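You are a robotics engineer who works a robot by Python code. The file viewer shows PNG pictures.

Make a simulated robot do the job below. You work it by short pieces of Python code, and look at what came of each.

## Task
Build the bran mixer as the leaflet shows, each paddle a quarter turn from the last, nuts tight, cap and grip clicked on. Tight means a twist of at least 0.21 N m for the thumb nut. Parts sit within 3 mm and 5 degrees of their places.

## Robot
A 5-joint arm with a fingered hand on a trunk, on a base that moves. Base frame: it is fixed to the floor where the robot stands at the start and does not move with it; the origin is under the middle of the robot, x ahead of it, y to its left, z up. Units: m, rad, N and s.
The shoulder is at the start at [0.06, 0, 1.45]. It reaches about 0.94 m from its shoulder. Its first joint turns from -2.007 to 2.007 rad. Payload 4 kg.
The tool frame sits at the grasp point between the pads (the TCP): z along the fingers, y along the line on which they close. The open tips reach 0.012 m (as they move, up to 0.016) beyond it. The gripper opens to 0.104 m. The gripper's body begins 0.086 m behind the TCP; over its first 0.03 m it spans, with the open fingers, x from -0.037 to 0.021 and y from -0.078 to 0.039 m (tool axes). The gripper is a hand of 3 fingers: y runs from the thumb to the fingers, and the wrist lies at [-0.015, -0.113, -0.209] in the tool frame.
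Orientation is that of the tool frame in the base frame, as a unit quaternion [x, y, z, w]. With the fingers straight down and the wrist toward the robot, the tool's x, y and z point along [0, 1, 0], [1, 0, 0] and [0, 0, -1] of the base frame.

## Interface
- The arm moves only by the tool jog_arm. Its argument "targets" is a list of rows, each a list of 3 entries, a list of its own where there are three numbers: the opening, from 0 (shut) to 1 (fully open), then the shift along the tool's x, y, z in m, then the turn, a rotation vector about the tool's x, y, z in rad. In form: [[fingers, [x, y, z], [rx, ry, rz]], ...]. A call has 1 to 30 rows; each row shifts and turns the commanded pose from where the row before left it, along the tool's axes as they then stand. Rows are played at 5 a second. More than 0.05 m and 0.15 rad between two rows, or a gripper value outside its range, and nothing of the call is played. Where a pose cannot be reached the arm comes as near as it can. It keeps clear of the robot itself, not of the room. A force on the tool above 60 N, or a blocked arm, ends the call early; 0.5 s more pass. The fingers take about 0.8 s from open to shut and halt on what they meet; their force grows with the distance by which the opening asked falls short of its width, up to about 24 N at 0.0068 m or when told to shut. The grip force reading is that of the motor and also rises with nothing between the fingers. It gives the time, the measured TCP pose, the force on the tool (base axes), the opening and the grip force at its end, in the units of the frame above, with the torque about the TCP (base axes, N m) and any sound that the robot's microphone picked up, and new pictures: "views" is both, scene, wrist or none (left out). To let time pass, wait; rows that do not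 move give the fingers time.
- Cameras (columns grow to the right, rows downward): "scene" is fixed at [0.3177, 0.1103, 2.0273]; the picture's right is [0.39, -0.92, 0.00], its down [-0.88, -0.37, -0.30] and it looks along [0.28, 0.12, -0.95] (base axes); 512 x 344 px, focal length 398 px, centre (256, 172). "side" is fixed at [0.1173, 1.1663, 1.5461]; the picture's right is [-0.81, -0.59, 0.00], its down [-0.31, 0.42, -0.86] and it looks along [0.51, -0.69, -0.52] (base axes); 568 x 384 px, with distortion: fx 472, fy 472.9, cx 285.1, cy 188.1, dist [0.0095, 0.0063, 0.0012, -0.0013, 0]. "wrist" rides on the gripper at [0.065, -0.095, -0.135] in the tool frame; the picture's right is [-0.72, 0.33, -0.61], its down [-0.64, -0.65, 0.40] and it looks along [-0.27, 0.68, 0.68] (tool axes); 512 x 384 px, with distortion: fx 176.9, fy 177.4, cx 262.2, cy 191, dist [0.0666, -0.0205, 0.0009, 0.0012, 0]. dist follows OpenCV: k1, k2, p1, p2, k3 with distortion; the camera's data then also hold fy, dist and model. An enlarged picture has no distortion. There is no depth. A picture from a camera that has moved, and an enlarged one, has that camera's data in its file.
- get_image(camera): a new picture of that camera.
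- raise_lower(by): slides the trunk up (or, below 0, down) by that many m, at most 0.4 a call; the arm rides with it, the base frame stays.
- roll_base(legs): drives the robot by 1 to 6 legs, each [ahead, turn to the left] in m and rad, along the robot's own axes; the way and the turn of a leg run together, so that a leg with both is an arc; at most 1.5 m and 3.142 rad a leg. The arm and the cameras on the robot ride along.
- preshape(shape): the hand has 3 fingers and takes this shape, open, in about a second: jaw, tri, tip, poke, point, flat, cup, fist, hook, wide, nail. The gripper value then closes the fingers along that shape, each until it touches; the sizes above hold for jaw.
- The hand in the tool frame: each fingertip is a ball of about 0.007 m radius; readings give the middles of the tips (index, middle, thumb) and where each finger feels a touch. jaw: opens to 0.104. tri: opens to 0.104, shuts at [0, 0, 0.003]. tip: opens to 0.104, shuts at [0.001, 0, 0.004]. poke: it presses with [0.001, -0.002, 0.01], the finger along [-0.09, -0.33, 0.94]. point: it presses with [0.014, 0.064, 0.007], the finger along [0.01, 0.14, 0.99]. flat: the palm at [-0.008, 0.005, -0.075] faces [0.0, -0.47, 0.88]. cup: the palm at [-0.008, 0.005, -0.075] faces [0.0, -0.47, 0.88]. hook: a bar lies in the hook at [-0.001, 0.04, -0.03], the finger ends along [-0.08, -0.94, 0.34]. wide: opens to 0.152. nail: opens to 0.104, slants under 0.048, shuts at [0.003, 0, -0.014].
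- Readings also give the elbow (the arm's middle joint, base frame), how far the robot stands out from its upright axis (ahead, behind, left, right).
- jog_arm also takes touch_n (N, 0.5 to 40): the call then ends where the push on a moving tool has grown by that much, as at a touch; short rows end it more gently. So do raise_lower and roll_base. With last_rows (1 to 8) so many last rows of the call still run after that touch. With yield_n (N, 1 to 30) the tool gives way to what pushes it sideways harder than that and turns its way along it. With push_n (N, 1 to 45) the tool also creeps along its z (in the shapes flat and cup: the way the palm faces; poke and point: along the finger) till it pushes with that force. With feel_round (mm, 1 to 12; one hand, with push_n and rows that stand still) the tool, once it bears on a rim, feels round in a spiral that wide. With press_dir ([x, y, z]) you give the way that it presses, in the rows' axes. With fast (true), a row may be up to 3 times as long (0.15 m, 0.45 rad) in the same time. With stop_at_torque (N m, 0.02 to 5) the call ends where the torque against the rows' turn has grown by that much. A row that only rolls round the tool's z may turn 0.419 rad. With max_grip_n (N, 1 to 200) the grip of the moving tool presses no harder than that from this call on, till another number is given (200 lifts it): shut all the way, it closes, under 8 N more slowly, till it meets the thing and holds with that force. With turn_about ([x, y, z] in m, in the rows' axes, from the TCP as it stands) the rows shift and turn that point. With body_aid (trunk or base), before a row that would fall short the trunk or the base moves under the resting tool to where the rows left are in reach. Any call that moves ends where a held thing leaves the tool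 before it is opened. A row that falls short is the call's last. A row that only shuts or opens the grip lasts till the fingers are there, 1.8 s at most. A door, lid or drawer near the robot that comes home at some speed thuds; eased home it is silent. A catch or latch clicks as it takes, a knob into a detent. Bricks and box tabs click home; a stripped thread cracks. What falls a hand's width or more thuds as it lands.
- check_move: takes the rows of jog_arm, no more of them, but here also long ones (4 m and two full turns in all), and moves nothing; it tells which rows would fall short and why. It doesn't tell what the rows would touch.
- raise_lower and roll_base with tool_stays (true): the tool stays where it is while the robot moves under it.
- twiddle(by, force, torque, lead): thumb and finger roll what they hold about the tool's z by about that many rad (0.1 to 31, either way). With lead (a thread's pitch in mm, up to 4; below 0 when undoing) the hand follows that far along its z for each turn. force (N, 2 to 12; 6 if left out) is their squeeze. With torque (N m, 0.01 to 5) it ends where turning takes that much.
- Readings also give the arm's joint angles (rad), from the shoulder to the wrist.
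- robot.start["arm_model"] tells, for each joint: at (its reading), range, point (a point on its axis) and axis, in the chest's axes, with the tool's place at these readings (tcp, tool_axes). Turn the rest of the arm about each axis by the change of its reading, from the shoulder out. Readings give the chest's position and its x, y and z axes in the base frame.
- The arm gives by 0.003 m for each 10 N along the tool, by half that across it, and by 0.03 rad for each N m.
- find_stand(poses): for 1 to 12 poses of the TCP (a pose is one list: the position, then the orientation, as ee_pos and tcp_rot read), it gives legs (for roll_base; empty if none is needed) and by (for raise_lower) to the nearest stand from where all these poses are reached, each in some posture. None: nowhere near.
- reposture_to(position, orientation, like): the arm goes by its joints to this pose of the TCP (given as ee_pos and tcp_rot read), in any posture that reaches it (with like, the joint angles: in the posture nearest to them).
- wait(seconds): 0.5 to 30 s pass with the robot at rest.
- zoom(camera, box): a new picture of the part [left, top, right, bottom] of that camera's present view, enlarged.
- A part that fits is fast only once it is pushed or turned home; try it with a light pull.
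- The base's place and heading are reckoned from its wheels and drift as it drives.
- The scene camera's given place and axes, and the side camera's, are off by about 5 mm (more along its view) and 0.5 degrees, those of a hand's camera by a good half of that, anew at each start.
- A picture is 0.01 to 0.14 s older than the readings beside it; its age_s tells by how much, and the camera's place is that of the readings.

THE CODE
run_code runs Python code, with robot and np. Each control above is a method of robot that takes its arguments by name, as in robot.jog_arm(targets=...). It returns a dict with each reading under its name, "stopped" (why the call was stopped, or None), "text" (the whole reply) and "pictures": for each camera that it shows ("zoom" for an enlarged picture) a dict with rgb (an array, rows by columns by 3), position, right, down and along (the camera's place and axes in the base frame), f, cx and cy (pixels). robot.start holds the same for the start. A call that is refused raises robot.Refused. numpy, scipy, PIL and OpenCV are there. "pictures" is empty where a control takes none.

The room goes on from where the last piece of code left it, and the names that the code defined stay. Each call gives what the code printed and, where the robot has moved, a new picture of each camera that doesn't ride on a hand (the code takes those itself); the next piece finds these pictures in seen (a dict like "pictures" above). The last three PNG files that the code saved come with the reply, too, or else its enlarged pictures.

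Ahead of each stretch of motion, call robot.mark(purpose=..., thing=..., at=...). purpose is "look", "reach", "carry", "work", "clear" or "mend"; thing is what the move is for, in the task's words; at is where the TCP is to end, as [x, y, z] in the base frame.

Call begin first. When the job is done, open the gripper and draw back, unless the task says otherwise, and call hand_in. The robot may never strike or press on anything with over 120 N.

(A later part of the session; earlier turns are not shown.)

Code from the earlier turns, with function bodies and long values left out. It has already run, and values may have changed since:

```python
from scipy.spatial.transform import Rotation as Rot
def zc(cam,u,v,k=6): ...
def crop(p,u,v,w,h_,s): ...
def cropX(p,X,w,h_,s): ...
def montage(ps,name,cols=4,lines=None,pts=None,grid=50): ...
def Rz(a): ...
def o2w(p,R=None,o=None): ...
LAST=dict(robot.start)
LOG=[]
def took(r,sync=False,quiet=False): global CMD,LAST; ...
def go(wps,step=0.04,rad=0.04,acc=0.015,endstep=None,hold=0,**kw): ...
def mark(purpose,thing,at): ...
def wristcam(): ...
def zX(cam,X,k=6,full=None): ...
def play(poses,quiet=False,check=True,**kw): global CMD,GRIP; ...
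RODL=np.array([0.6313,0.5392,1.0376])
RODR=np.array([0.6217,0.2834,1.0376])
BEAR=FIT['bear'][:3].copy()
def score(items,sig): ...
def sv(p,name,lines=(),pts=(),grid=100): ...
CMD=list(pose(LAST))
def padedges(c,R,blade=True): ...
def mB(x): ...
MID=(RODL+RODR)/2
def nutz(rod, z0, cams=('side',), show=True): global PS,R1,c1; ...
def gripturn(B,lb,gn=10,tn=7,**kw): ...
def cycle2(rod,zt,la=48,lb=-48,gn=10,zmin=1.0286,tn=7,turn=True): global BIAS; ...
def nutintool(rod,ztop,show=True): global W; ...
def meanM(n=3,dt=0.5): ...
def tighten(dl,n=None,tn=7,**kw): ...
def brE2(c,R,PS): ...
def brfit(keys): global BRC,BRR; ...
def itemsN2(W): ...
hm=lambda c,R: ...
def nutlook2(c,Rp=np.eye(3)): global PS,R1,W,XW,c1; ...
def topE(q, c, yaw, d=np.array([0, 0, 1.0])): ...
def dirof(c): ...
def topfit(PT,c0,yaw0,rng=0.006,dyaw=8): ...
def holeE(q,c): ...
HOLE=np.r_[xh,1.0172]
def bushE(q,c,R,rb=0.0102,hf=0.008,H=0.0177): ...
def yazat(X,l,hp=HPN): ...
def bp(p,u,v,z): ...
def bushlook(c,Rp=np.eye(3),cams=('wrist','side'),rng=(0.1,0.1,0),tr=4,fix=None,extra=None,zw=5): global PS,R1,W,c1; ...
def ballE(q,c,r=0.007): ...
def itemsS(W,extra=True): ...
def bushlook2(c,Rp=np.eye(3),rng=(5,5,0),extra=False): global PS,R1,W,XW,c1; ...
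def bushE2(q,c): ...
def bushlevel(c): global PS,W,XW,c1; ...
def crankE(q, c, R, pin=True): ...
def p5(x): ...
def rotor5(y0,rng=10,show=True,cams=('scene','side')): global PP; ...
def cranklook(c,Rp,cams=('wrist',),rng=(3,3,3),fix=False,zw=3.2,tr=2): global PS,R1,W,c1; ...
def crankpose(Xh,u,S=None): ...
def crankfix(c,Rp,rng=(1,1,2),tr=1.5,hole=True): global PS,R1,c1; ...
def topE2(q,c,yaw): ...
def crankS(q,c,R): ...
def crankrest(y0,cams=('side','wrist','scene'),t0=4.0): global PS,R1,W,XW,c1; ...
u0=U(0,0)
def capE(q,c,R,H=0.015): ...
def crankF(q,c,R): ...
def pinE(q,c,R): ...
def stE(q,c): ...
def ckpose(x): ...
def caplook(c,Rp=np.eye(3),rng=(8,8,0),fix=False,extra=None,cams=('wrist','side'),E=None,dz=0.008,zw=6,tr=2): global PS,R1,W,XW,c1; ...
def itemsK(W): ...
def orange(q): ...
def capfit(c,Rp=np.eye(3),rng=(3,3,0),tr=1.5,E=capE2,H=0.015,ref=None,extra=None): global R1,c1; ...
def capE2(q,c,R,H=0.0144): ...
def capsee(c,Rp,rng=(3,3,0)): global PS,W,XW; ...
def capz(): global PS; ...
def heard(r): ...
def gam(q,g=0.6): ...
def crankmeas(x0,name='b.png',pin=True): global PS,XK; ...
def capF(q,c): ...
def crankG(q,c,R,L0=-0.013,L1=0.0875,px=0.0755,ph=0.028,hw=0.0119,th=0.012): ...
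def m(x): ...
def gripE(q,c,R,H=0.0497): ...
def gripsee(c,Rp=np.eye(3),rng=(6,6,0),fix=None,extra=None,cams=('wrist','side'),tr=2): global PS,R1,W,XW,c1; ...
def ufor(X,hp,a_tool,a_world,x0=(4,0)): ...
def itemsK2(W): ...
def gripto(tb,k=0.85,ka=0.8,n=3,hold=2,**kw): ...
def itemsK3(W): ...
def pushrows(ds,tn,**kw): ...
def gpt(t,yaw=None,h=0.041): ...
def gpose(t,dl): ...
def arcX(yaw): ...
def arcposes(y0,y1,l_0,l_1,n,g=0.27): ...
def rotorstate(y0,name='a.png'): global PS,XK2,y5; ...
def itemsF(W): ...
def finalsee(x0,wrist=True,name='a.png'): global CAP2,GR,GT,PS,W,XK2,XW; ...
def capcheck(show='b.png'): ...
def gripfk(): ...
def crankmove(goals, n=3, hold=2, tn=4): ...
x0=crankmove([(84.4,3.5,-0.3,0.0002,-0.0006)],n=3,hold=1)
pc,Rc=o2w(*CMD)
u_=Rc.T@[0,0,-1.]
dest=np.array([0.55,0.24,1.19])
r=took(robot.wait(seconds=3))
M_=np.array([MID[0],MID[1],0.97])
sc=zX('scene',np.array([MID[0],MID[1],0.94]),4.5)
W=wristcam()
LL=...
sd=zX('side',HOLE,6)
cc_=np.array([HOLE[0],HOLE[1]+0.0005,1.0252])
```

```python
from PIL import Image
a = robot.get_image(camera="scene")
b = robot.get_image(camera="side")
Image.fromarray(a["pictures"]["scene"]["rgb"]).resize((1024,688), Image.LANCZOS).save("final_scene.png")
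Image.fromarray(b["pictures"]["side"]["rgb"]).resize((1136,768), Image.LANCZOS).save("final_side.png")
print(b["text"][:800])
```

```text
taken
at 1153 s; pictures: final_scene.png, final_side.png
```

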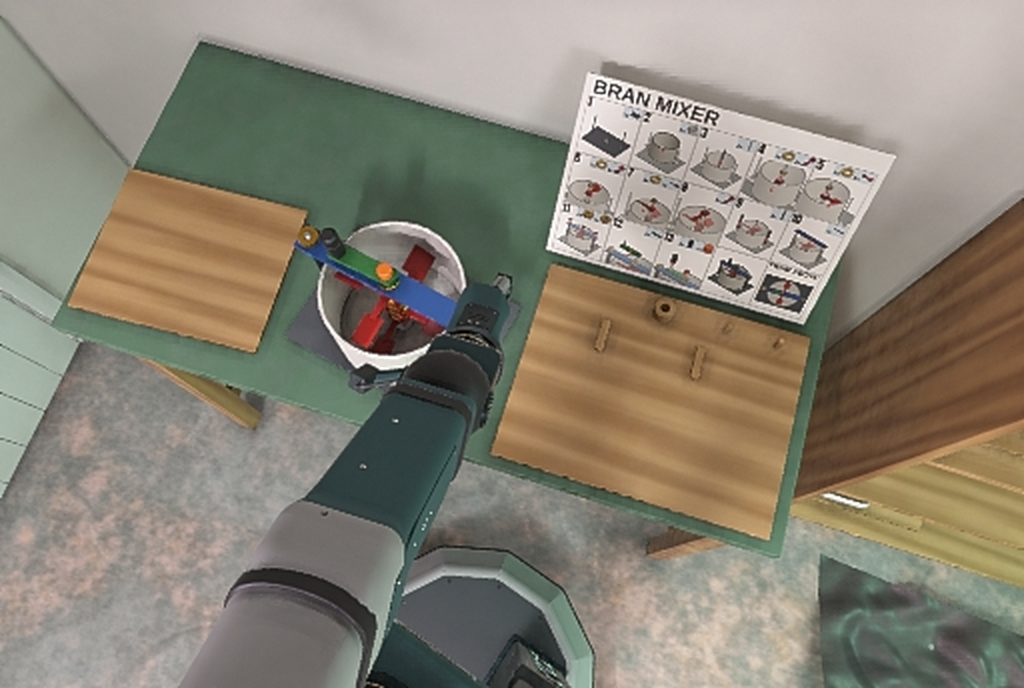

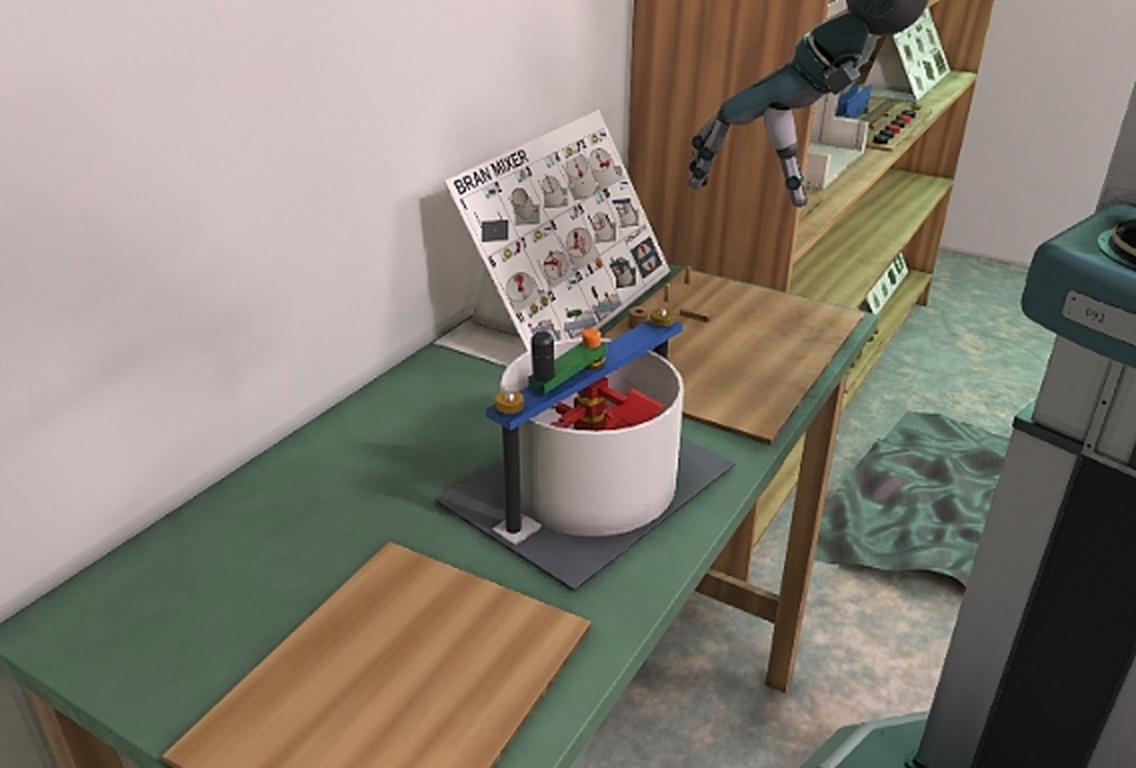

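Request:
hand_in()

```text
Handed in.
```

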